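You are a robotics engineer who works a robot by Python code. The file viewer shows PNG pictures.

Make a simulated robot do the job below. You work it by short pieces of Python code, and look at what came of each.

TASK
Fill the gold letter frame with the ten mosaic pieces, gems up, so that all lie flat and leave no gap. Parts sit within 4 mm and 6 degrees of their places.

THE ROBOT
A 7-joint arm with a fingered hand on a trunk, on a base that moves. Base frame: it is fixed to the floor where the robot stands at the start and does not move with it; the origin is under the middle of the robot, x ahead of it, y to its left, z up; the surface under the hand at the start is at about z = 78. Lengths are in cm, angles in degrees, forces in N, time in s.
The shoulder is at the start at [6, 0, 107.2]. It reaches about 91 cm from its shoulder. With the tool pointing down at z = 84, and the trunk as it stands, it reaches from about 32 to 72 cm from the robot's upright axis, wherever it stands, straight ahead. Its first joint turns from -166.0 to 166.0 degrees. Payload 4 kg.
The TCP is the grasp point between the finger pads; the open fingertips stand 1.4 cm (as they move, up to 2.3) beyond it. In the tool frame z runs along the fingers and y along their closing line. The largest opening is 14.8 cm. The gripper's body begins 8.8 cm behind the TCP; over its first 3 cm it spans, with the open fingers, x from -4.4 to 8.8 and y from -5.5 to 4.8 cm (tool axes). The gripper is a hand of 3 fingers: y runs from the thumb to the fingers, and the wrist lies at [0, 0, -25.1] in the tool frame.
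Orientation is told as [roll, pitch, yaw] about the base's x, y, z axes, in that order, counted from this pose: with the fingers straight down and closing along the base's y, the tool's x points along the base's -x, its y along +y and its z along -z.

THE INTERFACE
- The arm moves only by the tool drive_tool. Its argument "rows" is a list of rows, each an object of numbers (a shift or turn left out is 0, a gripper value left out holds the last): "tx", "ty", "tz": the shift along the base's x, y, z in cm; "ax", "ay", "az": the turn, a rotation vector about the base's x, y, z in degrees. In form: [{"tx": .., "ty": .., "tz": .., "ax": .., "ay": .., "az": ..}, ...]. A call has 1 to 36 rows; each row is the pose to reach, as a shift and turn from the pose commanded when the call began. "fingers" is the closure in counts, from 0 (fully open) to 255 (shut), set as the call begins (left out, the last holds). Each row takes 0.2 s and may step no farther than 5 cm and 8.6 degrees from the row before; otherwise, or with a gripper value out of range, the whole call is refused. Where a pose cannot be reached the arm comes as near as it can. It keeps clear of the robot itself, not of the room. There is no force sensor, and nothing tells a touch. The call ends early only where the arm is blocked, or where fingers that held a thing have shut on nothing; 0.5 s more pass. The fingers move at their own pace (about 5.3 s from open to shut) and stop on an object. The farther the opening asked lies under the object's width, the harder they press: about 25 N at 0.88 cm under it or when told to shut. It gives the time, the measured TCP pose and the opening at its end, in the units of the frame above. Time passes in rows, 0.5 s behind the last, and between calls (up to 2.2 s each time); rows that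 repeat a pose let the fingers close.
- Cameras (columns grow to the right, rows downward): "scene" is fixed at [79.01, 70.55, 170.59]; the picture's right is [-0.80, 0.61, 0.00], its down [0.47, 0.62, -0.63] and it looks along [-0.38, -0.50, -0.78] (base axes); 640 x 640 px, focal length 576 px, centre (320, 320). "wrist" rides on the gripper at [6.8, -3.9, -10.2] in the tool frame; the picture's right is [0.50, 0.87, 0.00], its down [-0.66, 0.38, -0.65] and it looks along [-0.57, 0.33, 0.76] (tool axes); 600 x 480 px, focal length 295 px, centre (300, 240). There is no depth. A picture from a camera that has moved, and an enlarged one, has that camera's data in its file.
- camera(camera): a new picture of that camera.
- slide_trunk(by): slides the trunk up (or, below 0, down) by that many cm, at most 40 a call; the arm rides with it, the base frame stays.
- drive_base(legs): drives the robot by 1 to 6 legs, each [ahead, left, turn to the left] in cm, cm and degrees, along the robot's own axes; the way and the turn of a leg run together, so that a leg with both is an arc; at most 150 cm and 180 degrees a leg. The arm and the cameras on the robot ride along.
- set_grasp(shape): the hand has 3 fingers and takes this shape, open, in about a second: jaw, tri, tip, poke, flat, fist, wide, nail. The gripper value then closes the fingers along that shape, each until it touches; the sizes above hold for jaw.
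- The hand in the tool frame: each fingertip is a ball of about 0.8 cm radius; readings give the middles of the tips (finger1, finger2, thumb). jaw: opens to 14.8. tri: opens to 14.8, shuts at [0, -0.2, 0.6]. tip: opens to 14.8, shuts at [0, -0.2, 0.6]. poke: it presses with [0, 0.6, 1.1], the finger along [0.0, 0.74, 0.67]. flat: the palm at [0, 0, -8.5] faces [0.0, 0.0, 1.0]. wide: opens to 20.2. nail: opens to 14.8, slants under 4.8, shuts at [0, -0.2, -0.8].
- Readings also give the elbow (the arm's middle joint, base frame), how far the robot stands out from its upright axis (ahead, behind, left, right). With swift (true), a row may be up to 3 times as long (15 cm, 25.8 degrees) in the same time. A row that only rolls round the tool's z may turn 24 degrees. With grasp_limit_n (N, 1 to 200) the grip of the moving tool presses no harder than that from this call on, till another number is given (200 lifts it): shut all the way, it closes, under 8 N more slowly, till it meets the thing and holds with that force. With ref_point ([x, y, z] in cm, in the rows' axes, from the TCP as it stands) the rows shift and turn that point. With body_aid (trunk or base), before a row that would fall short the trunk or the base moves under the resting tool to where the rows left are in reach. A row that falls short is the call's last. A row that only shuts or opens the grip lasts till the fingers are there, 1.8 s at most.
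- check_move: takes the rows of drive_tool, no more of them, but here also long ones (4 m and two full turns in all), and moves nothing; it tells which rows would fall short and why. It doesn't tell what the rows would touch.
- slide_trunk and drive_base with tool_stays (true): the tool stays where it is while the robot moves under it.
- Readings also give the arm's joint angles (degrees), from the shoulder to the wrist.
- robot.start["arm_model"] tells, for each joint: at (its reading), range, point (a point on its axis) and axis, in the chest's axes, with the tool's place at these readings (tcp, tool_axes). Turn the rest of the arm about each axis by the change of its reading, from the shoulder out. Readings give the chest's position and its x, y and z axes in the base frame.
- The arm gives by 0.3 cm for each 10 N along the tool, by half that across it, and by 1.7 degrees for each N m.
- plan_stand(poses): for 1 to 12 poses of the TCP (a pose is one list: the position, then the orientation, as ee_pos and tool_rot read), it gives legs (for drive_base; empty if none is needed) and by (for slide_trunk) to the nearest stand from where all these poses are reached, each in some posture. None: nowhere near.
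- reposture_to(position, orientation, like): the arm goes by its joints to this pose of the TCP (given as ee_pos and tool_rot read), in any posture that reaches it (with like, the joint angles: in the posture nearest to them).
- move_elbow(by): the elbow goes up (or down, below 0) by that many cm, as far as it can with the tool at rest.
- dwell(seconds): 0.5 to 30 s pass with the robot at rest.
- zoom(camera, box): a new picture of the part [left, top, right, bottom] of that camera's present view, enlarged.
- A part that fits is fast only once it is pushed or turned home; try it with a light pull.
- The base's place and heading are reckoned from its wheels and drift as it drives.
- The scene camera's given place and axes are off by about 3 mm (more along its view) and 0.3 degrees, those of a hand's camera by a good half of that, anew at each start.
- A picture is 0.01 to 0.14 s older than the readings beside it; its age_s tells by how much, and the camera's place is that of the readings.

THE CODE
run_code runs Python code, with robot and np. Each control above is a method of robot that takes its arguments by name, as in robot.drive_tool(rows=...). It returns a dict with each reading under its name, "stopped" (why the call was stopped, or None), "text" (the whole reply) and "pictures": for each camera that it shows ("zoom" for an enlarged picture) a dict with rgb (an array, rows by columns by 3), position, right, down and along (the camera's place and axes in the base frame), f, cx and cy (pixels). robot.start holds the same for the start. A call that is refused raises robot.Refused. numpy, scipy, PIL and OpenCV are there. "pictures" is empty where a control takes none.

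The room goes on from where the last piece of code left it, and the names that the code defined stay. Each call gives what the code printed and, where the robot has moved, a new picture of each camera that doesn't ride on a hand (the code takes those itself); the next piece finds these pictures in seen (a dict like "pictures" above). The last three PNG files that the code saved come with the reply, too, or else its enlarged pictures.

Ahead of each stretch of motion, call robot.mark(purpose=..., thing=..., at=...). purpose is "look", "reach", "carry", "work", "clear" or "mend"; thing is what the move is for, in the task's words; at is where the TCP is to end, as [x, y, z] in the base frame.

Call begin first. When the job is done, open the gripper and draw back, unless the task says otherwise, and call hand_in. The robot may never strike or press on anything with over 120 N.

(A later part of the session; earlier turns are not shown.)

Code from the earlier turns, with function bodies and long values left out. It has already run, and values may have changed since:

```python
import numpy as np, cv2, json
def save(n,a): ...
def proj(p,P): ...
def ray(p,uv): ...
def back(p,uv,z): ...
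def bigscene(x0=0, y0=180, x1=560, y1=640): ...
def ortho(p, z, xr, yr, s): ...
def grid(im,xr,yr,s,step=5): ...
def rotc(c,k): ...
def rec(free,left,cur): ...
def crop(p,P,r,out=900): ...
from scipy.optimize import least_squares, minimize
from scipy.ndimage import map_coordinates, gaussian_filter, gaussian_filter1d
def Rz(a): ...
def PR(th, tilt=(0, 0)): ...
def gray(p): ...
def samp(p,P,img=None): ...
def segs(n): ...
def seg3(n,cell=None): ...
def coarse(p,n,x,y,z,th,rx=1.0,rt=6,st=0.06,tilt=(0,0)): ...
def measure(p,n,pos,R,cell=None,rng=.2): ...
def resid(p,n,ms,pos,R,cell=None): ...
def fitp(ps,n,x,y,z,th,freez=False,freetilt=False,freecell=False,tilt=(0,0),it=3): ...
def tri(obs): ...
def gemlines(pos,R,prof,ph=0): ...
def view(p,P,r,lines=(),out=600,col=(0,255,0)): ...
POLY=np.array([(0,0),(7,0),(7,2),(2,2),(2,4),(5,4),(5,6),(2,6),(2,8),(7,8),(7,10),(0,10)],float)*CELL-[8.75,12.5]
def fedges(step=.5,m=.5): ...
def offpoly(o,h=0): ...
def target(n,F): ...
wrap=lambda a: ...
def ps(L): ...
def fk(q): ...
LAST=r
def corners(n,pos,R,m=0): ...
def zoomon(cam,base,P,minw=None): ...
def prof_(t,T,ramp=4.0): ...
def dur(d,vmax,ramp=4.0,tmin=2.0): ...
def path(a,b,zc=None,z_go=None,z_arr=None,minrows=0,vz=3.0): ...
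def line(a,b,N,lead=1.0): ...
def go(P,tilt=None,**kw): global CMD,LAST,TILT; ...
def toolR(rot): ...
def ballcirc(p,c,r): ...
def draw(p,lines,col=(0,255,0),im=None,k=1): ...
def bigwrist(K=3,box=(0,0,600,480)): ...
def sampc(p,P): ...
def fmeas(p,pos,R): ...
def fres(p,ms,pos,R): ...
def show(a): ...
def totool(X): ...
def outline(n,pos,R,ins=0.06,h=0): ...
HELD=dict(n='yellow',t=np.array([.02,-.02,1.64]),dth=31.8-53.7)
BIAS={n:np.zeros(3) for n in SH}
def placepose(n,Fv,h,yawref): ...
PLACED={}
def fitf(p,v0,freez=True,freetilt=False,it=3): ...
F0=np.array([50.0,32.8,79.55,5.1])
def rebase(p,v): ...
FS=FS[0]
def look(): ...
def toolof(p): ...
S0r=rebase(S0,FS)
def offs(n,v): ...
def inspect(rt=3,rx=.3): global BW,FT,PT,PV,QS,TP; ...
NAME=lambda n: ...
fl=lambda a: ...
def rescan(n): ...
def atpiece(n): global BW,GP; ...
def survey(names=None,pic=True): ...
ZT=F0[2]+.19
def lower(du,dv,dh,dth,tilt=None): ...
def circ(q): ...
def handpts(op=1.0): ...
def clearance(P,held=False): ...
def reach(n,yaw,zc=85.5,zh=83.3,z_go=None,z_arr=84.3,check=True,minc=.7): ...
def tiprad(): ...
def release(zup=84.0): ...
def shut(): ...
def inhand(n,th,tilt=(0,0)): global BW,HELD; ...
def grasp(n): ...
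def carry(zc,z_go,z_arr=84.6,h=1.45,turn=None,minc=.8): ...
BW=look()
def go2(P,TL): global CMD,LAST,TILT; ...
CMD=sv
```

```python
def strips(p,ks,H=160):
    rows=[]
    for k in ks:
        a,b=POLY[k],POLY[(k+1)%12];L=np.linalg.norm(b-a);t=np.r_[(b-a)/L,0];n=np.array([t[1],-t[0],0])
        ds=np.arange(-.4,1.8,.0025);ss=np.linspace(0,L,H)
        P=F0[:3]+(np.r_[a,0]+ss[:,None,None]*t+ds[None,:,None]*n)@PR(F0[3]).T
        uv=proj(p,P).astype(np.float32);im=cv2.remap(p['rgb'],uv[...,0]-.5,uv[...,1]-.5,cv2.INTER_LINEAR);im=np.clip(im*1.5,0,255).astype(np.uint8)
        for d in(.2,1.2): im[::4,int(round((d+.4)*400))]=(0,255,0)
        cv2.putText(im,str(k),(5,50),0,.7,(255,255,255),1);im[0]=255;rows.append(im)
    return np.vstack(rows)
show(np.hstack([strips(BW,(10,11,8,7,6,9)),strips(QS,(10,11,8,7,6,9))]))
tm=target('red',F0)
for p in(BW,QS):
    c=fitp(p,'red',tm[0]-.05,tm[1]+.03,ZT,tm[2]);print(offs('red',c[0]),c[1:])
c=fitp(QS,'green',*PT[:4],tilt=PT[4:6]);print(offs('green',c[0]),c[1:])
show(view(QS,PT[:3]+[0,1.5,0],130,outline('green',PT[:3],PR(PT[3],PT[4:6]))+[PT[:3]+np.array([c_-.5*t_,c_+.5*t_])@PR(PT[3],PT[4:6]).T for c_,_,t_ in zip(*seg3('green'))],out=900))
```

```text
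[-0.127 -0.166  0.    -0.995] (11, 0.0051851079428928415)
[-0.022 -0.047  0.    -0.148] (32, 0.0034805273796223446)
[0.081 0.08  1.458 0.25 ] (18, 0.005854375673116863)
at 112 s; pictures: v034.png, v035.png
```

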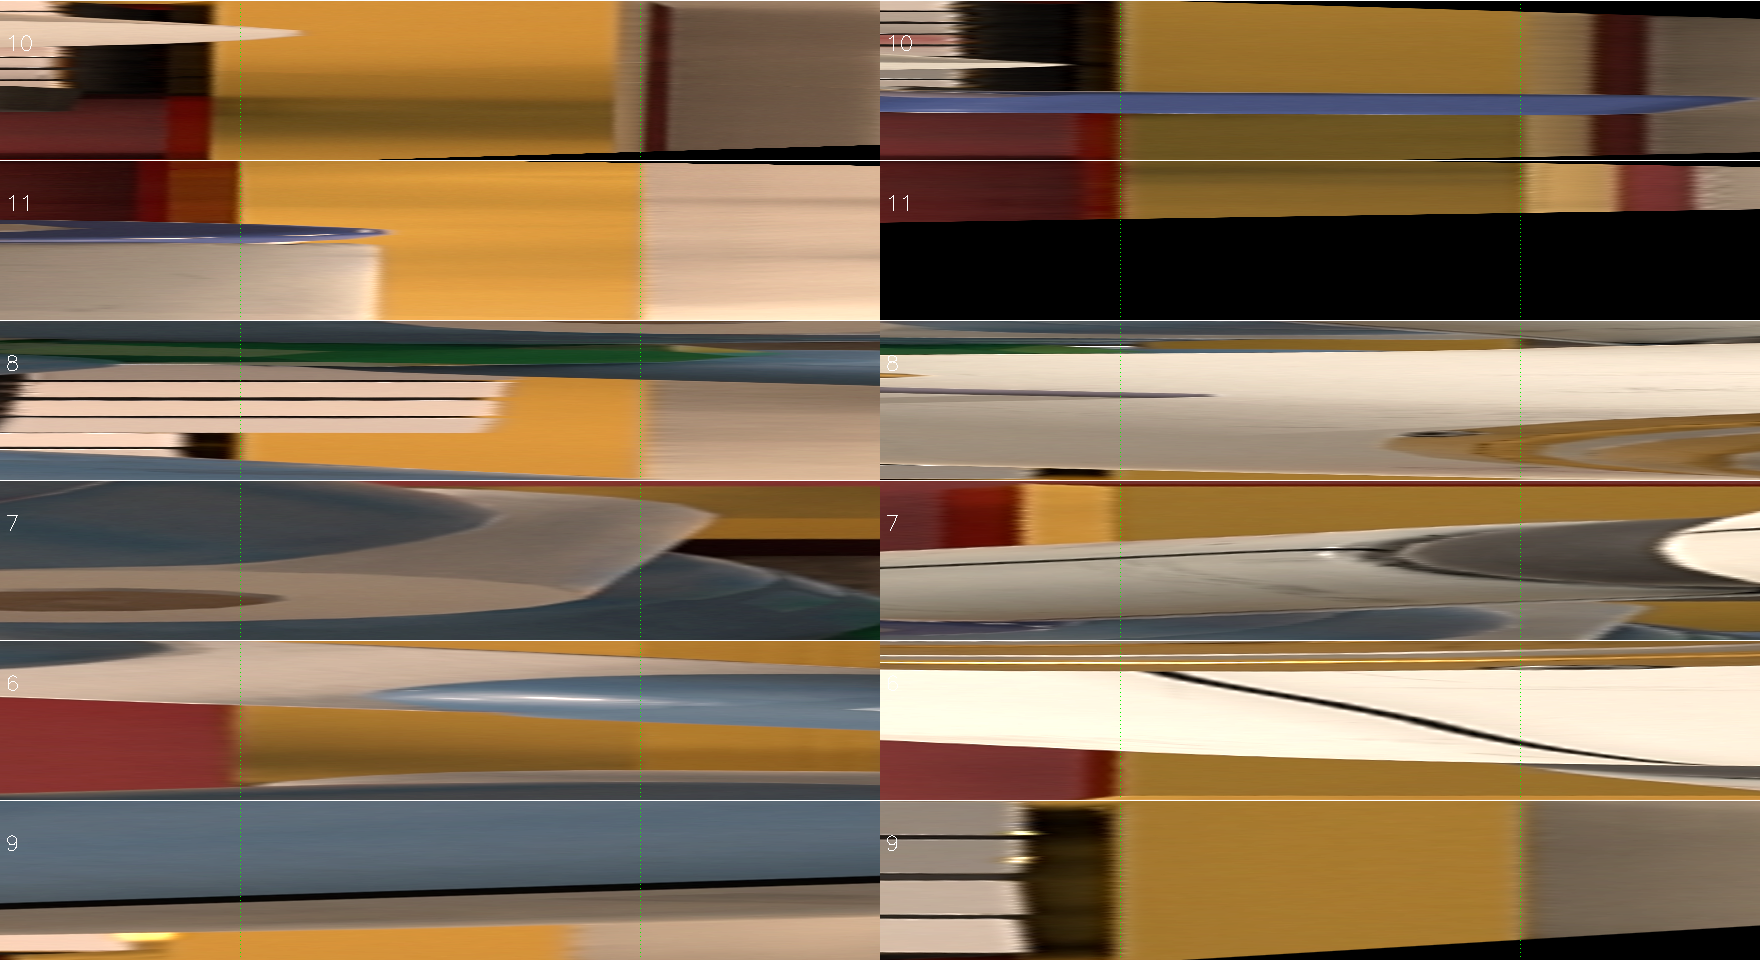

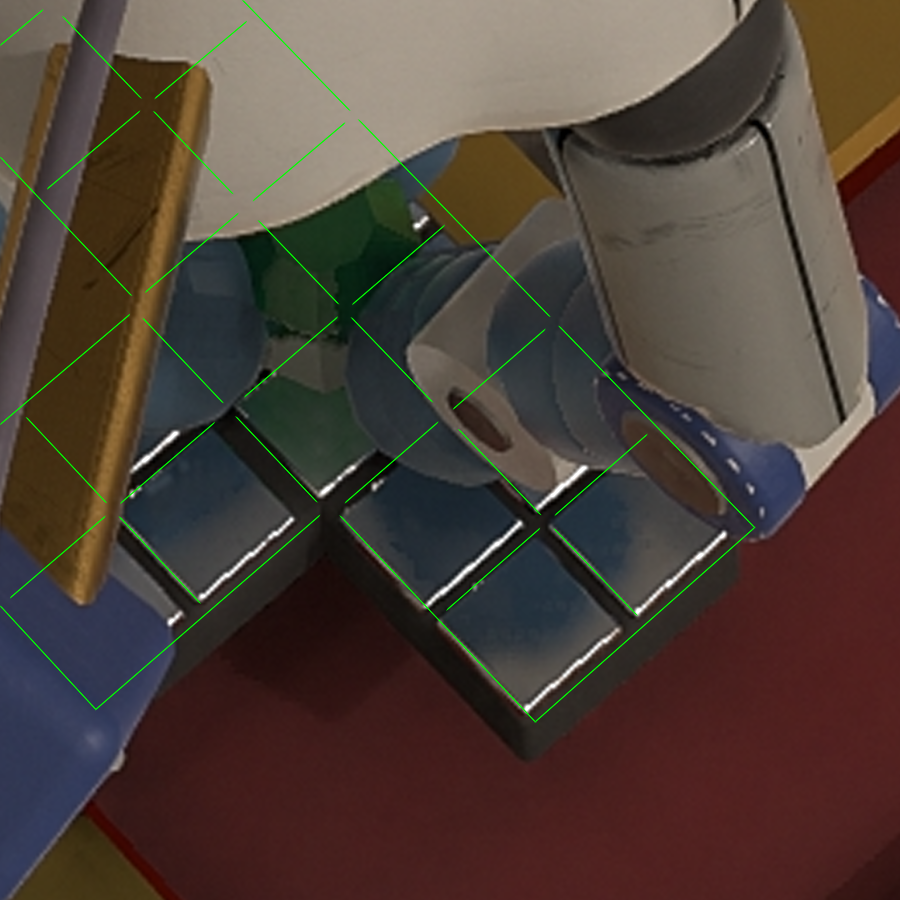

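```python
def fmeas2(p,pos,R,win=.2):
    P,N,E=fedges(.4,.4);T=np.c_[-N[:,1],N[:,0],N[:,2]];ds=np.arange(-.4,1.8,.01);out=[]
    A=pos+(P[:,None,None]+ds[None,:,None,None]*N[:,None,None]+np.linspace(-.18,.18,7)[None,None,:,None]*T[:,None,None])@R.T
    C=sampc(p,A).mean(2);uv=proj(p,A[:,:,3]);Hh,Ww=p['rgb'].shape[:2];w=int(win*100)
    gold=lambda m:m[0]>45 and .6<m[1]/m[0]<.9 and m[2]/m[0]<.48
    for k in range(len(P)):
        if np.dot(A[k,110,3]-p['position'],p['along'])<2: continue
        c=C[k];g=np.linalg.norm(gaussian_filter1d(c,1.5,axis=0,order=1),axis=1)
        for s,i0,o in((-1,60,.19),(1,160,1.208)):
            u=uv[k,[i0-w-5,i0+w+5]]
            if u.min()<12 or u[:,0].max()>Ww-12 or u[:,1].max()>Hh-12: continue
            m=c[i0-s*(w+4)];m2=c[i0-s*45]
            if not(gold(m) and gold(m2)): continue
            idx=i0+s*np.arange(-w,w+1);gn=g/np.linalg.norm(m)
            pk=[i for i in idx if gn[i]>.022 and gn[i]>=gn[i-1] and gn[i]>=gn[i+1]]
            if not pk: continue
            j=pk[0];ww=np.arange(j-3,j+4);gg=np.clip(g[ww]-.5*g[j],0,None);d=(ds[ww]*gg).sum()/gg.sum()
            out.append((P[k]+o*N[k],N[k],proj(p,pos+R@(P[k]+d*N[k])),E[k,0]+(.5 if s>0 else 0)))
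    return out
def fitf2(p,v0,wins=(.25,.15,.08)):
    v=np.zeros(6);v[:len(v0)]=v0;vi=v.copy()
    for win in wins:
        R=PR(v[3],v[4:6]);ms=fmeas2(p,v[:3],R,win)
        c=v[:3]+np.array([m[0] for m in ms])@R.T;n=np.array([m[1] for m in ms])@R.T;t=np.cross(n,R[:,2])
        a=proj(p,c+.1*n)-proj(p,c);b=proj(p,c+.1*t)-proj(p,c);res=np.abs(a[:,0]*b[:,1]-a[:,1]*b[:,0])/np.linalg.norm(b,axis=1)*10
        wt=np.minimum(1,res/min(50,res.max()))
        f=lambda w:np.r_[wt*fres(p,ms,w[:3],PR(w[3],w[4:6])),(w-vi)[:4]*.01,w[4:]*.02]
        r=least_squares(f,v,loss='soft_l1',f_scale=.01);v=r.x
    ks=np.array([m[3] for m in ms]);rs=fres(p,ms,v[:3],PR(v[3],v[4:6]))
    return v,{float(k):(int((ks==k).sum()),round(float(np.median(rs[ks==k])),2)) for k in np.unique(ks) if wt[ks==k].max()>.4},round(float(np.median(np.abs(r.fun))),4)
def inspect(rt=3,rx=.3):
    global BW,PV,QS,TP,PT
    n=HELD['n'];B=look()
    B['position']=B['position']+CMD[:3]-LAST['ee_pos']
    f=fitf2(B,F0);print('frame',f);BW=rebase(B,f[0])
    T,R,yw=toolof(BW);TP=np.r_[T,yw];print('tool',TP,'minus cmd',np.r_[T-CMD[:3],wrap(yw-CMD[3])],'z axis',np.degrees(R[:2,2]))
    p0=T+R@HELD['t'];b=coarse(BW,n,*p0,yw+HELD['dth'],rx=rx,rt=rt);a=fitp(BW,n,b[1],b[2],p0[2],b[3],freez=True);a2=fitp(BW,n,*a[0][:4],freez=True,freetilt=True)
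    PV=a[0];PT=a2[0];print('piece',round(b[0],2),a[1],round(a[2],4),'in tool',(PV[:3]-T)@R,'dth',round(wrap(PV[3]-yw),2))
    print('  wrist off(u,v,h,th)',offs(n,PV),'| with tilt',offs(n,PT),PT[4:6],round(a2[2],4))
    QS=rebase(zoomon('scene',S0r,corners(n,PV[:3],PR(PV[3]),1)),FS)
    try:
        s=fitp(QS,n,*PV[:4]);j=fitp([BW,QS],n,*PV[:4],freez=True,freetilt=True)
        print('  scene off',offs(n,s[0]),s[1],round(s[2],4),'| joint',offs(n,j[0]),j[0][4:6],round(j[2],4),'| frame moved',(fitf(QS,F0,freez=False)[0][:4]-F0))
    except Exception as e: print('  scene: none')
    for m in PLACED:
        tm=target(m,F0)
        if np.linalg.norm(tm[:2]-T[:2])>13: continue
        b=coarse(BW,m,tm[0],tm[1],ZT,tm[2],rx=.12,rt=1,st=.04)
        if b[0]>.06:
            try: c=fitp(BW,m,b[1],b[2],ZT,b[3]);print('   ',m,round(b[0],2),offs(m,c[0]),c[1],round(c[2],4))
            except Exception: pass
    im=draw(BW,[F0[:3]+offpoly(o)@PR(F0[3]).T for o in(.2,1.2)]);L=outline(n,PV[:3],PR(PV[3]),h=-.025);im=draw(BW,L,(255,0,255),im)
    show(np.hstack([im[:1000,250:1550],np.vstack([draw(QS,L,(255,0,255)),np.zeros((360,640,3),np.uint8)])]))
inspect()
```

```text
frame (array([49.921, 32.911, 79.514,  5.108,  0.036, -0.048]), {2.0: (19, -0.0), 2.5: (18, -0.01), 3.0: (5, -0.0), 3.5: (4, -0.0), 4.0: (13, 0.0), 4.5: (7, -0.01), 6.0: (7, -0.0), 6.5: (1, -0.01), 8.0: (6, -0.01), 8.5: (7, -0.01), 9.0: (1, 0.02), 9.5: (1, 0.01), 10.0: (39, -0.0), 10.5: (40, 0.0), 11.0: (25, 0.0), 11.5: (60, -0.0)}, 0.0017)
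tool [  58.607   35.921   82.746 -167.306] minus cmd [ 0.082 -0.111  0.027 -0.105] z axis [ 0.049 -0.014]
piece 0.2 39 0.0076 in tool [-0.034 -0.087  1.513] dth 83.07
  wrist off(u,v,h,th) [0.076 0.056 1.493 0.661] | with tilt [0.053 0.085 1.568 0.427] [0.676 0.271] 0.0035
  scene off [0.083 0.094 1.493 0.538] 17 0.007 | joint [0.032 0.113 1.619 0.246] [0.985 0.464] 0.0061 | frame moved [-0.002 -0.004  0.     0.016]
at 112 s; pictures: v036.png
```

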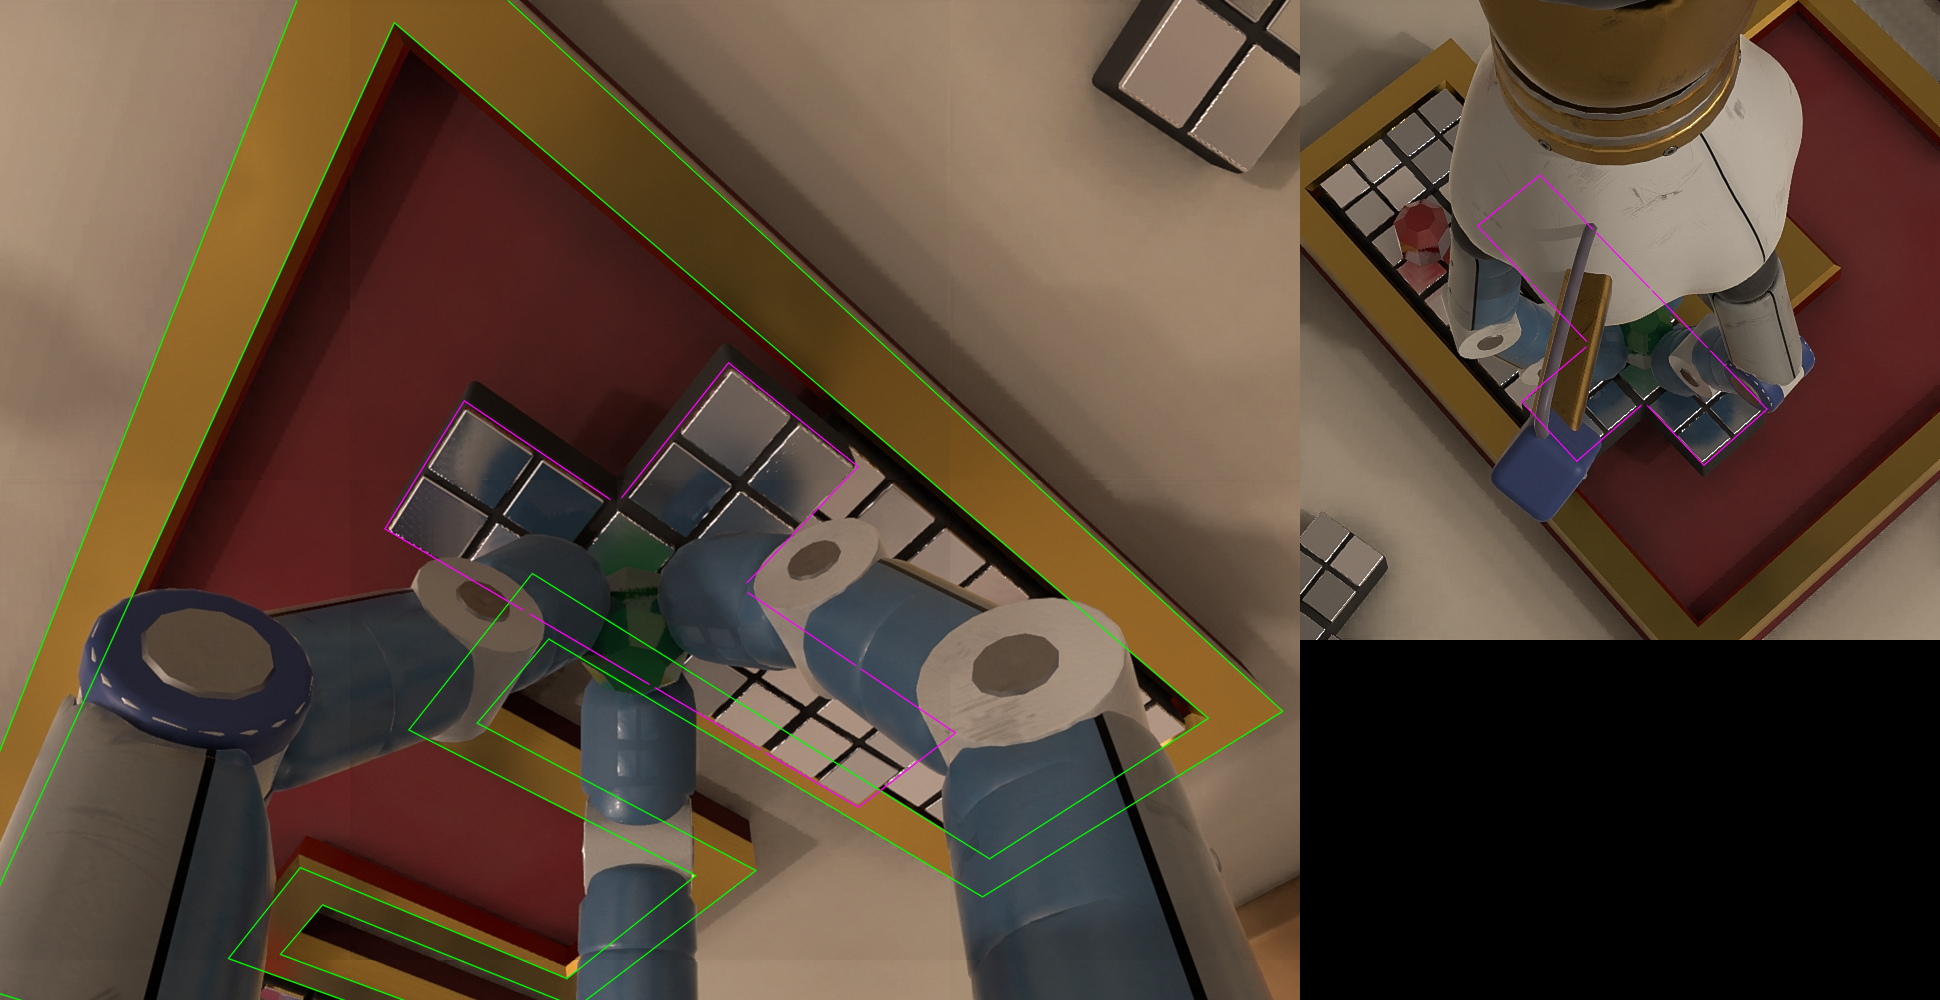

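```python
lower(-.06,-.135,-1.60,-.42)
```

```text
t 114.0 rows 6 cmd [  58.385   36.079   81.119 -167.622] ee [58.39, 36.2, 81.28] [0.0, 0.1, -167.8] w 1.2 tips [[1.12, 0.58, 0.62], [-1.08, 0.49, 0.57], [0.06, -1.35, 0.59]] stopped None
frame (array([49.907, 32.818, 79.498,  5.085,  0.018,  0.011]), {2.0: (13, -0.0), 2.5: (12, 0.0), 3.0: (2, 0.03), 3.5: (3, -0.0), 4.0: (16, 0.0), 4.5: (15, 0.0), 5.5: (1, -0.01), 6.0: (8, -0.01), 6.5: (6, -0.01), 7.0: (3, -0.0), 7.5: (6, -0.0), 8.0: (17, -0.01), 8.5: (18, -0.0), 9.0: (2, 0.01), 9.5: (2, 0.01), 10.0: (38, -0.0), 10.5: (41, 0.0), 11.0: (21, 0.0), 11.5: (60, -0.0)}, 0.0013)
tool [  58.476   36.063   81.172 -167.783] minus cmd [ 0.092 -0.016  0.053 -0.162] z axis [0.107 0.003]
piece 0.2 38 0.0034 in tool [-0.004 -0.092  1.423] dth 82.96
  wrist off(u,v,h,th) [-0.088 -0.03   0.009  0.079] | with tilt [-0.082 -0.037 -0.007  0.096] [-0.098  0.163] 0.0028
  scene off [-0.1   -0.034  0.009  0.038] 17 0.0052 | joint [-0.084 -0.036 -0.009  0.132] [-0.179 -0.043] 0.0033 | frame moved [-0.003 -0.002  0.     0.013]
at 114 s; pictures: scene, v037.png
```

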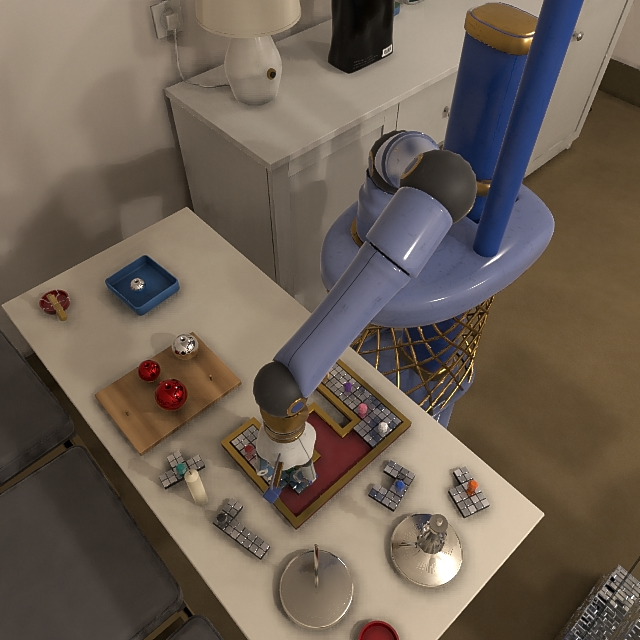

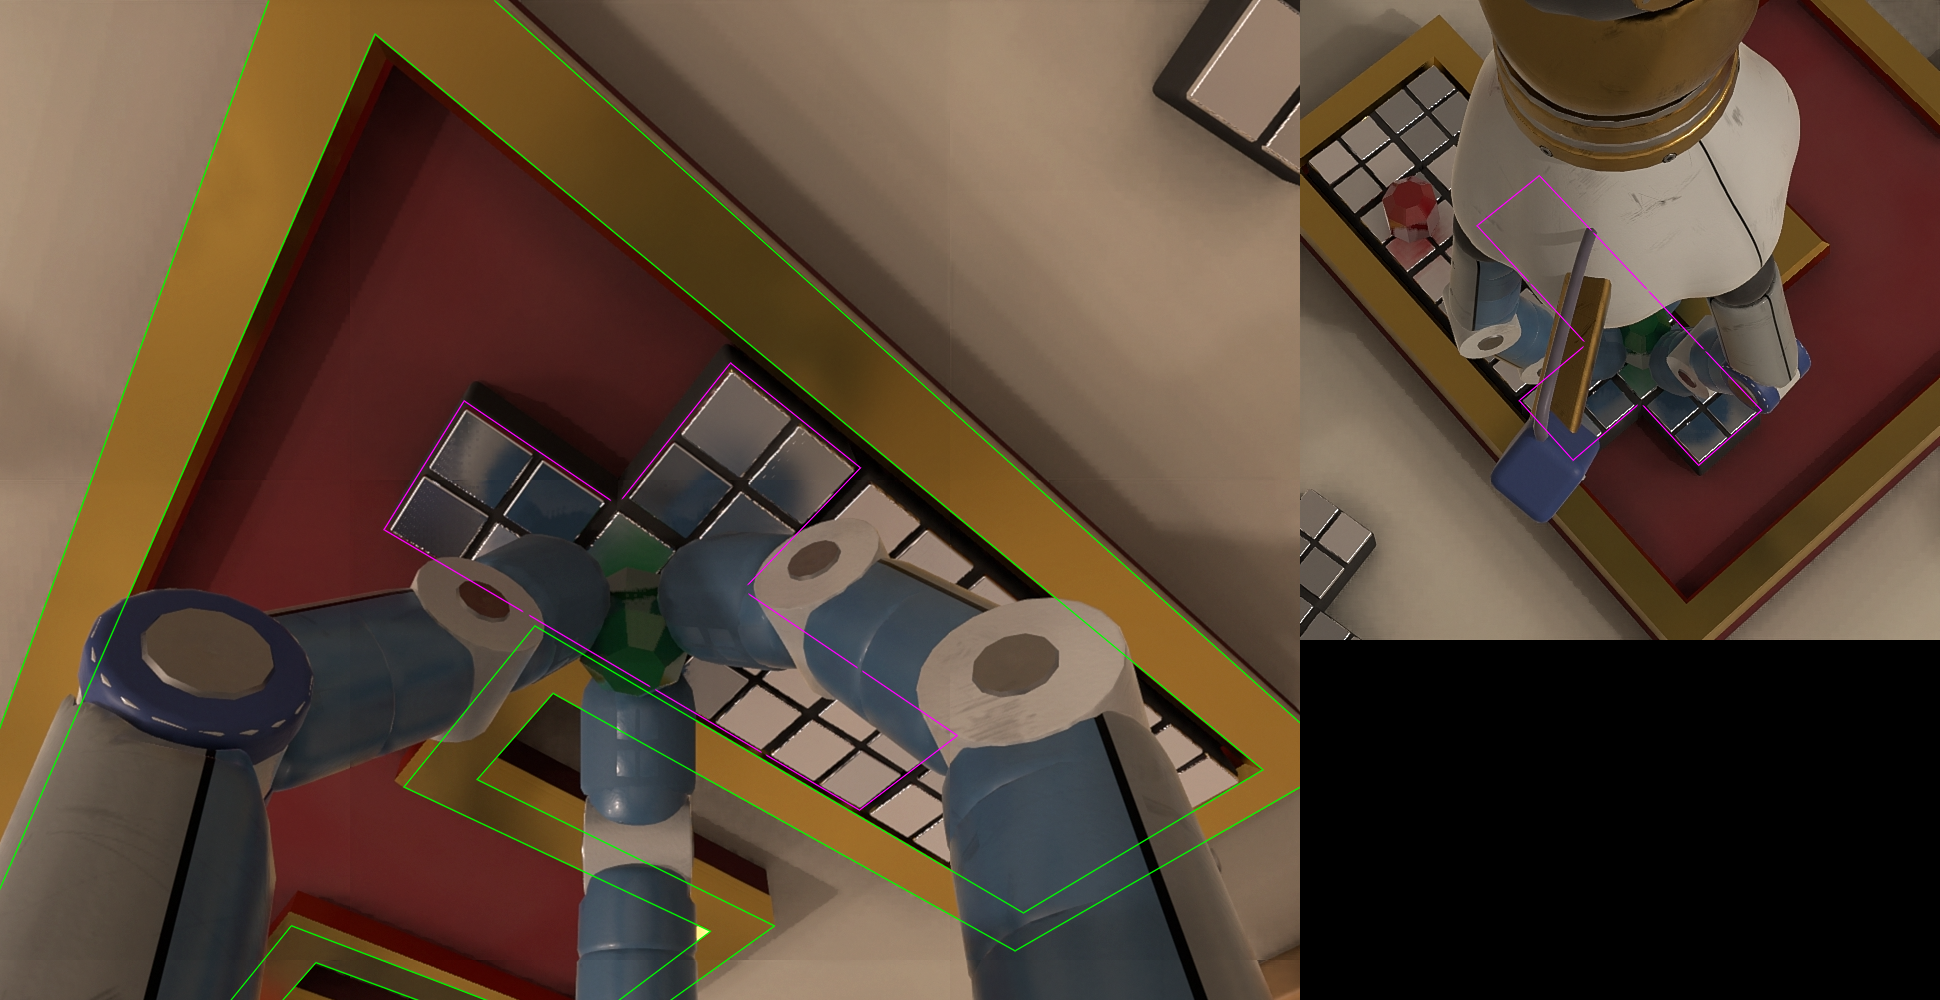

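```python
def snug(du,dv,dth=0,dh=.03):
    G=CMD+np.r_[PR(F0[3])@[du,dv,dh],dth];go(line(CMD,G,2))
snug(.15,0.02)
release()
reach('blue',-4,zc=86.0,z_arr=84.5)
survey()
```

```text
t 114.6 rows 2 cmd [  58.418   35.932   81.149 -167.622] ee [58.39, 36.16, 81.27] [0.0, 0.1, -167.7] w 1.2 tips [[1.12, 0.58, 0.62], [-1.08, 0.49, 0.57], [0.06, -1.35, 0.59]] stopped None
t 116.1 rows 1 cmd [  58.418   35.932   81.149 -167.622] ee [58.47, 36.06, 81.17] [0.0, 0.2, -167.8] w 3.45 tips [[1.62, 1.01, 0.28], [-1.7, 0.98, 0.39], [0.02, -2.23, 0.36]] stopped None
t 116.9 rows 2 cmd [  58.418   35.932   81.149 -167.622] ee [58.48, 35.98, 81.34] [0.0, 0.2, -167.8] w 3.05 tips [[1.97, 1.13, 0.6], [-2.12, 1.26, 0.6], [0.01, -2.37, 0.6]] stopped None
t 118.0 rows 4 cmd [  58.418   35.932   84.    -167.622] ee [58.28, 36.04, 84.23] [0.0, 0.2, -167.8] w 3.05 tips [[1.97, 1.13, 0.6], [-2.07, 1.16, 0.61], [0.0, -2.22, 0.62]] stopped None
rescan blue [ 0.32 45.32 48.99 18.71]
yaw -3.790685141677656 clearance {}
t 123.7 rows 27 cmd [45.322 48.986 83.3   -3.791] ee [45.37, 49.04, 83.4] [-0.1, 0.0, -3.9] w 3.04 tips [[1.97, 1.13, 0.6], [-2.07, 1.16, 0.61], [0.0, -2.22, 0.62]] stopped None
seen 0.27 [45.382 48.964 79.    18.662] (43, 0.008925969642174625) free z [45.34  48.952 79.096 18.666] (43, 0.0038707713948746836) scene [45.322 48.986 79.    18.709]
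   yellow 0.29 [ 0.008 -0.003  0.     0.167] 25 0.0034 tilt [ 0.06  -0.054]
   purple 0.31 [0.103 0.01  0.    0.133] 36 0.0046 tilt [0.063 0.285]
   red 0.35 [-0.016 -0.05   0.    -0.196] 66 0.004 tilt [-0.206 -0.22 ]
   pink 0.32 [ 0.062 -0.034  0.    -0.072] 49 0.0045 tilt [-0.086 -0.276]
   white 0.21 [0.042 0.01  0.    0.424] 29 0.0036 tilt [ 0.07 -0.05]
   green 0.34 [-0.159 -0.071  0.    -0.128] 51 0.0046 tilt [-0.131  0.016]
   frame moved [ 0.001 -0.003  0.     0.003]
at 124 s; pictures: scene, v038.png, v039.png
```

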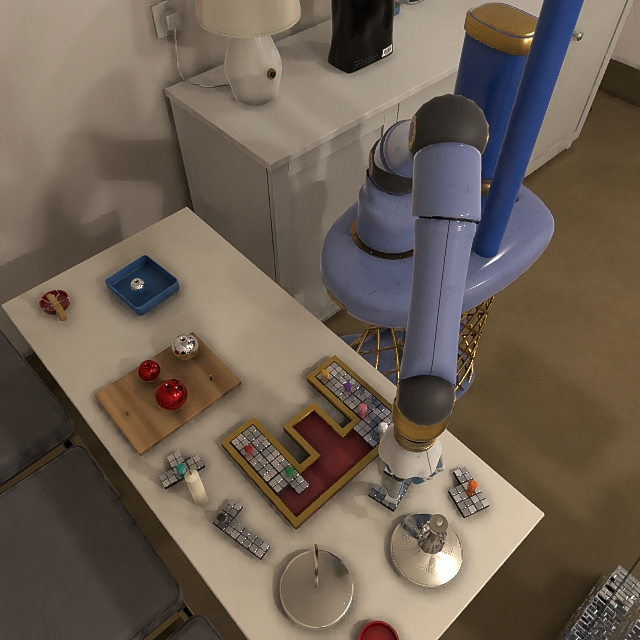

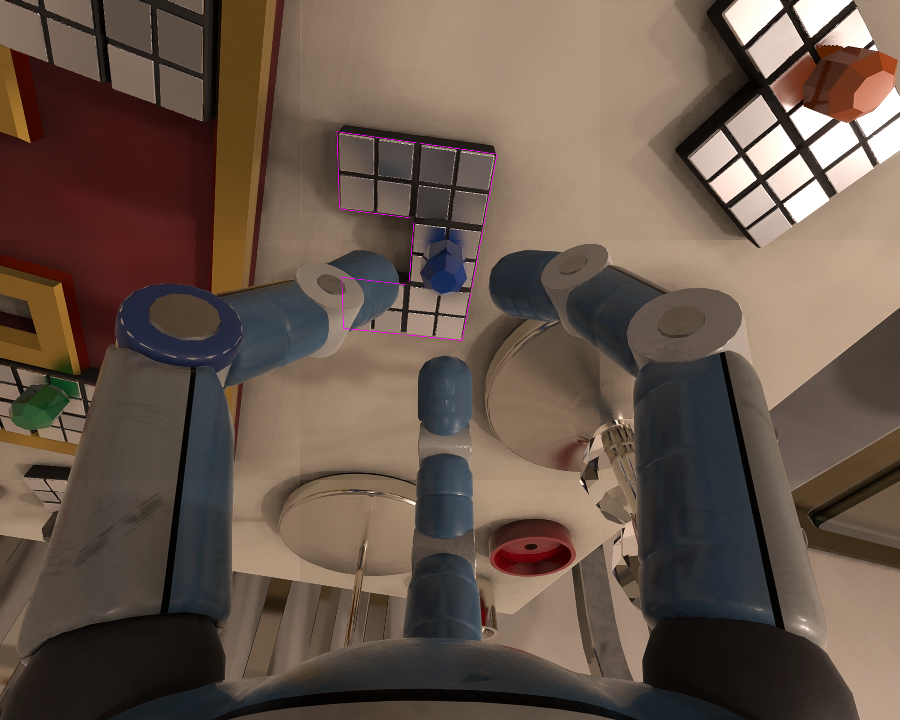

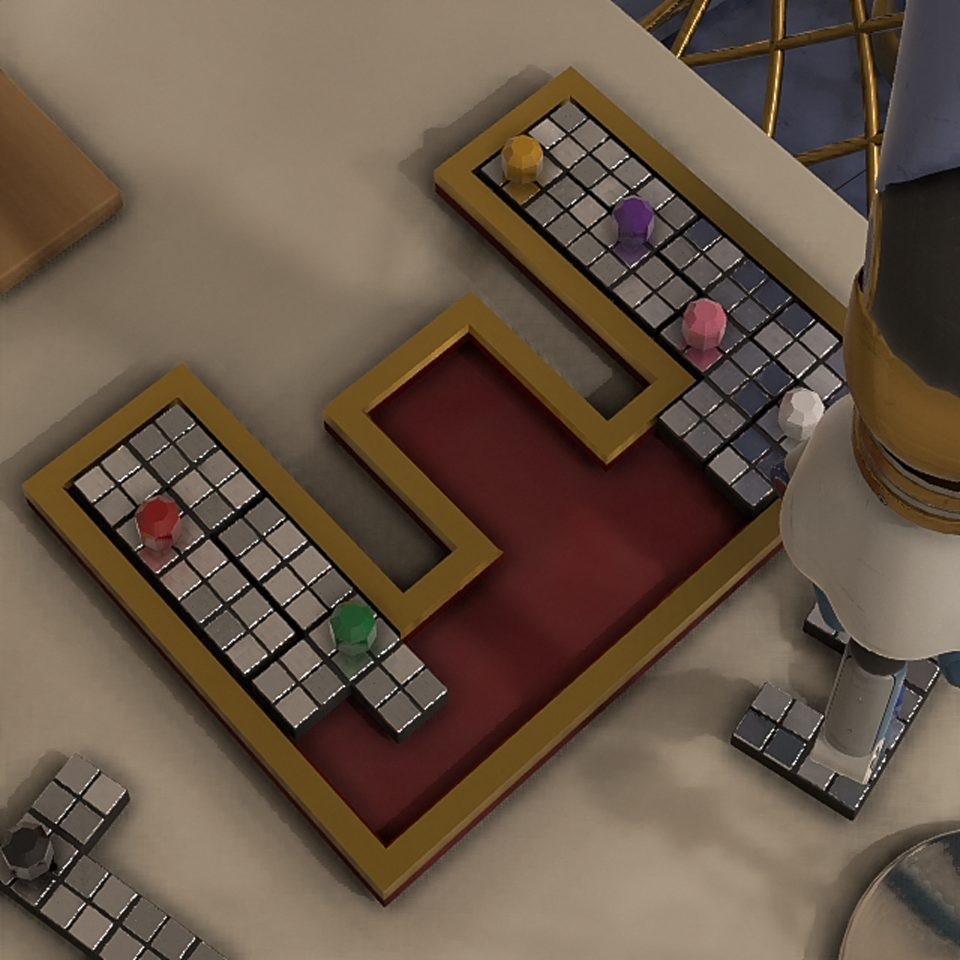

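```python
GF=10
def shut():
    go(np.array([CMD]*4),fingers=255,grasp_limit_n=GF)
    for _ in range(3):
        if tiprad().mean()<1.58: break
        go(np.array([CMD]*2))
    assert 1.0<LAST['width']<1.7 and tiprad().mean()<1.58
BIAS['blue']=np.array([-.11,-.065-.07,0]);GC=np.array([0,0,1.6])
grasp('blue')
carry(85.6,82.8,z_arr=84.6)
```

```text
t 125.1 rows 5 cmd [45.291 48.898 80.596 -3.791] ee [45.25, 48.92, 80.61] [-0.1, 0.0, -4.0] w 3.04 tips [[1.97, 1.13, 0.6], [-2.07, 1.16, 0.61], [0.0, -2.22, 0.62]] stopped None
t 126.8 rows 4 cmd [45.291 48.898 80.596 -3.791] ee [45.25, 48.94, 80.56] [-0.1, 0.0, -4.0] w 1.22 tips [[1.16, 0.65, 0.6], [-1.21, 0.73, 0.63], [0.09, -1.39, 0.59]] stopped None
{'n': 'blue', 't': array([-0.013, -0.029,  1.405]), 'dth': np.float64(22.52051845742514)} 0.22 (36, 0.007998552455501295)
clearance {'rodfoot': 2.1}
t 129.7 rows 13 cmd [ 57.901  41.177  82.595 -17.421] ee [58.0, 41.11, 82.66] [0.1, 0.0, -17.5] w 1.21 tips [[1.16, 0.65, 0.6], [-1.21, 0.73, 0.63], [0.09, -1.39, 0.59]] stopped None
frame (array([49.918, 32.865, 79.788,  5.148, -0.115,  0.243]), {6.0: (11, -0.01), 6.5: (16, -0.01), 7.0: (9, -0.0), 7.5: (7, -0.0), 8.0: (22, -0.01), 8.5: (11, -0.01), 10.0: (7, 0.0), 10.5: (10, -0.0), 11.0: (20, -0.0), 11.5: (21, -0.0)}, 0.0043)
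tool [ 57.979  41.099  82.408 -17.547] minus cmd [ 0.078 -0.078 -0.187 -0.126] z axis [0.274 0.21 ]
piece 0.22 35 0.0072 in tool [ 0.022 -0.041  1.348] dth 22.34
  wrist off(u,v,h,th) [-0.032 -0.094  1.32  -0.303] | with tilt [-0.024  0.035  1.108 -0.307] [ 0.221 -1.784] 0.0031
  scene off [-0.011  0.052  1.32  -1.373] 3 0.0031 | joint [-0.025  0.035  1.109 -0.282] [ 0.299 -1.761] 0.0034 | frame moved [ 0.001 -0.003  0.     0.048]
    red 0.18 [-0.024 -0.069  0.    -0.357] 30 0.004
    green 0.22 [-0.153 -0.079  0.    -0.243] 31 0.0025
at 130 s; pictures: scene, v040.png
```

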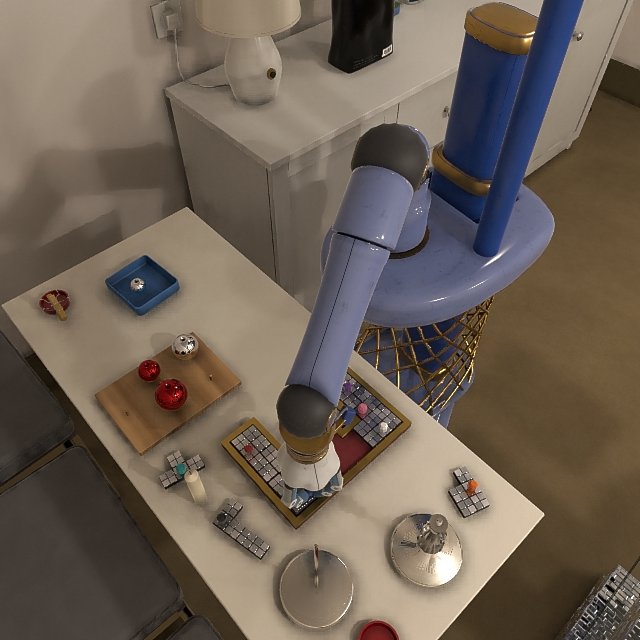

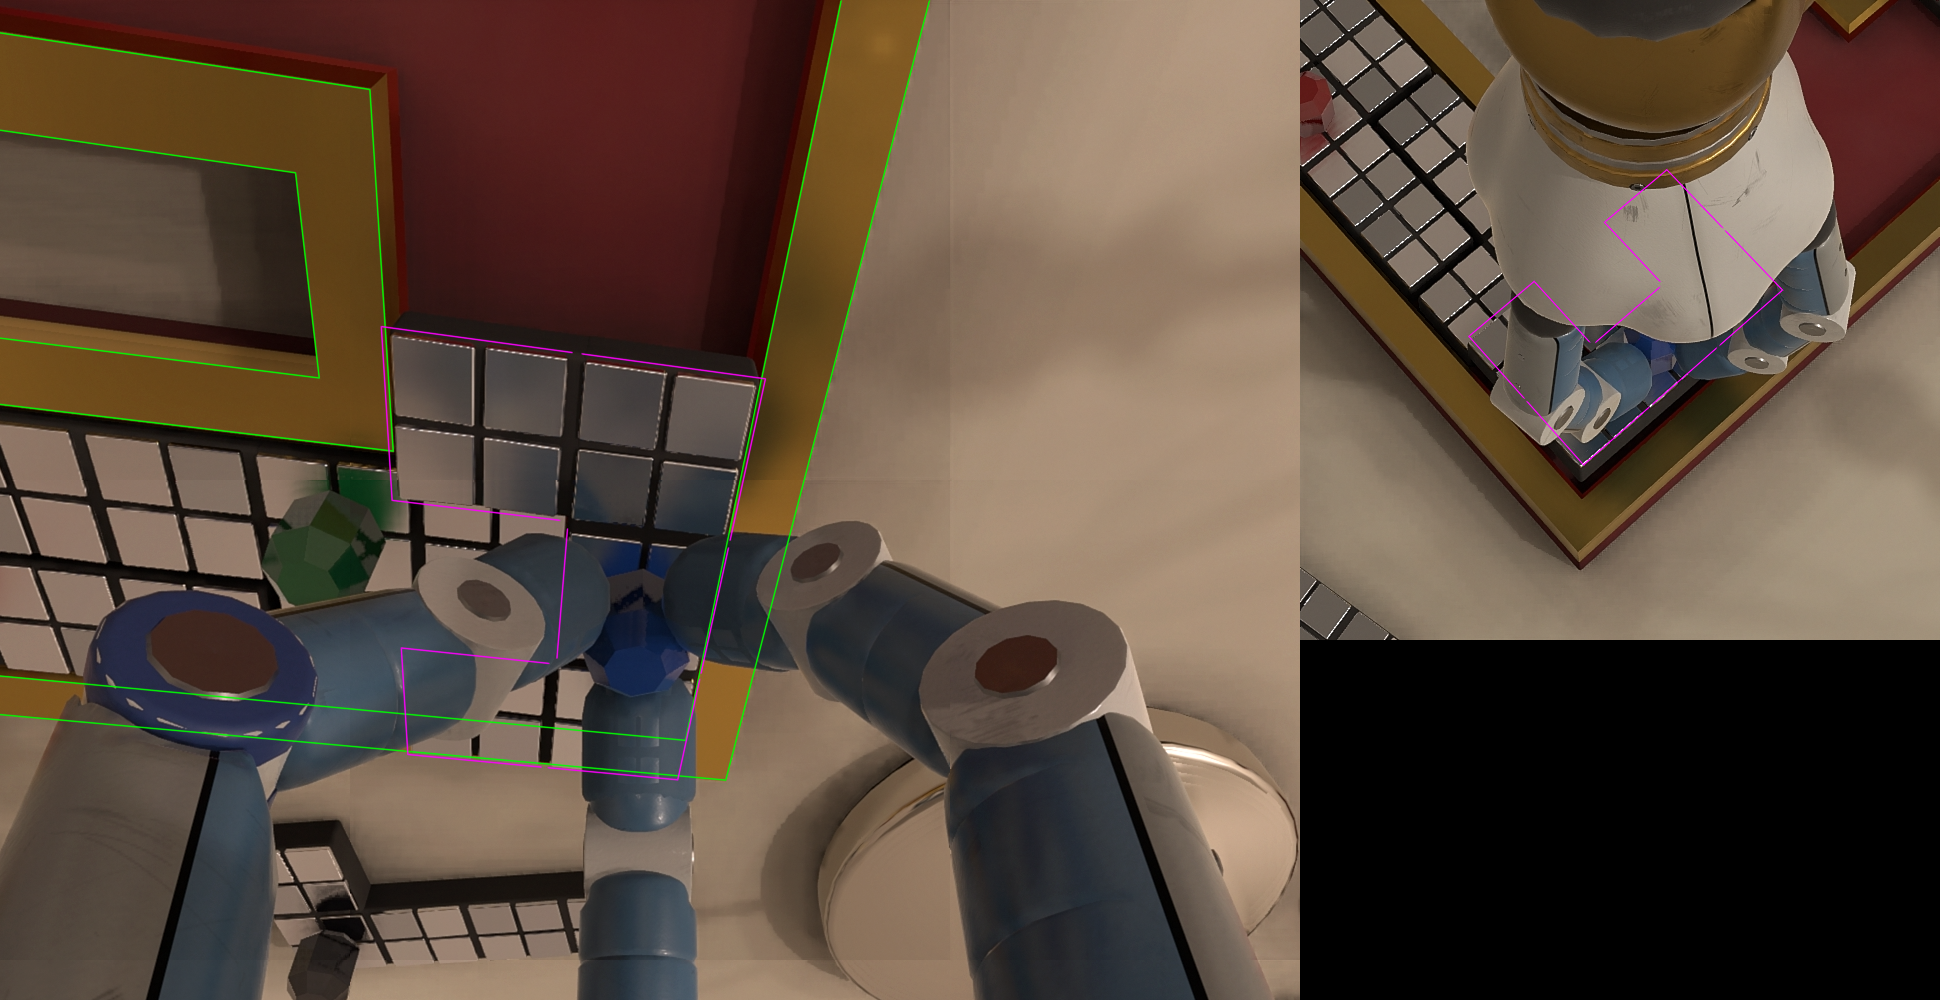

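```python
old=BW['rgb'].copy()
inspect()
g0=old.astype(np.float32).mean(2);g1=BW['rgb'].astype(np.float32).mean(2)
for r0 in(0,480):
    for c0 in(0,600,1200): print(r0,c0,np.round(cv2.phaseCorrelate(g0[r0+10:r0+470,c0+10:c0+590].copy(),g1[r0+10:r0+470,c0+10:c0+590].copy())[0],2),end='; ')
show(np.hstack([strips(BW,(10,11,8,7,6)),strips(QS,(10,11,8,7,6))]))
L=lambda v:outline('blue',v[:3],PR(v[3],v[4:6]),ins=.12,h=.025)
show(np.hstack([view(QS,PT[:3]+[2.5,1,0],80,L(PT),out=800),view(QS,PT[:3]+[2.5,1,0],80,L(PV),out=800)]))
```

```text
frame (array([49.918, 32.865, 79.788,  5.149, -0.116,  0.244]), {6.0: (11, -0.01), 6.5: (16, -0.01), 7.0: (9, -0.0), 7.5: (7, -0.0), 8.0: (22, -0.01), 8.5: (12, -0.01), 10.0: (7, 0.0), 10.5: (10, -0.0), 11.0: (20, -0.0), 11.5: (21, -0.0)}, 0.0043)
tool [ 57.979  41.099  82.408 -17.548] minus cmd [ 0.078 -0.078 -0.187 -0.128] z axis [0.275 0.211]
piece 0.22 35 0.007 in tool [ 0.022 -0.041  1.347] dth 22.34
  wrist off(u,v,h,th) [-0.032 -0.094  1.321 -0.304] | with tilt [-0.024  0.035  1.109 -0.309] [ 0.221 -1.783] 0.0029
  scene off [-0.185  0.201  1.321 -2.067] 4 0.0005 | joint [-0.025  0.034  1.11  -0.284] [ 0.298 -1.759] 0.0033 | frame moved [ 0.002 -0.003  0.     0.039]
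    red 0.18 [-0.024 -0.069  0.    -0.36 ] 30 0.0039
    green 0.22 [-0.153 -0.079  0.    -0.245] 31 0.0025
0 0 [0.   0.01]; 0 600 [0. 0.]; 0 1200 [0. 0.]; 480 0 [ 0.01 -0.01]; 480 600 [-0.  0.]; 480 1200 [0.01 0.  ];
at 130 s; pictures: v041.png, v042.png, v043.png
```

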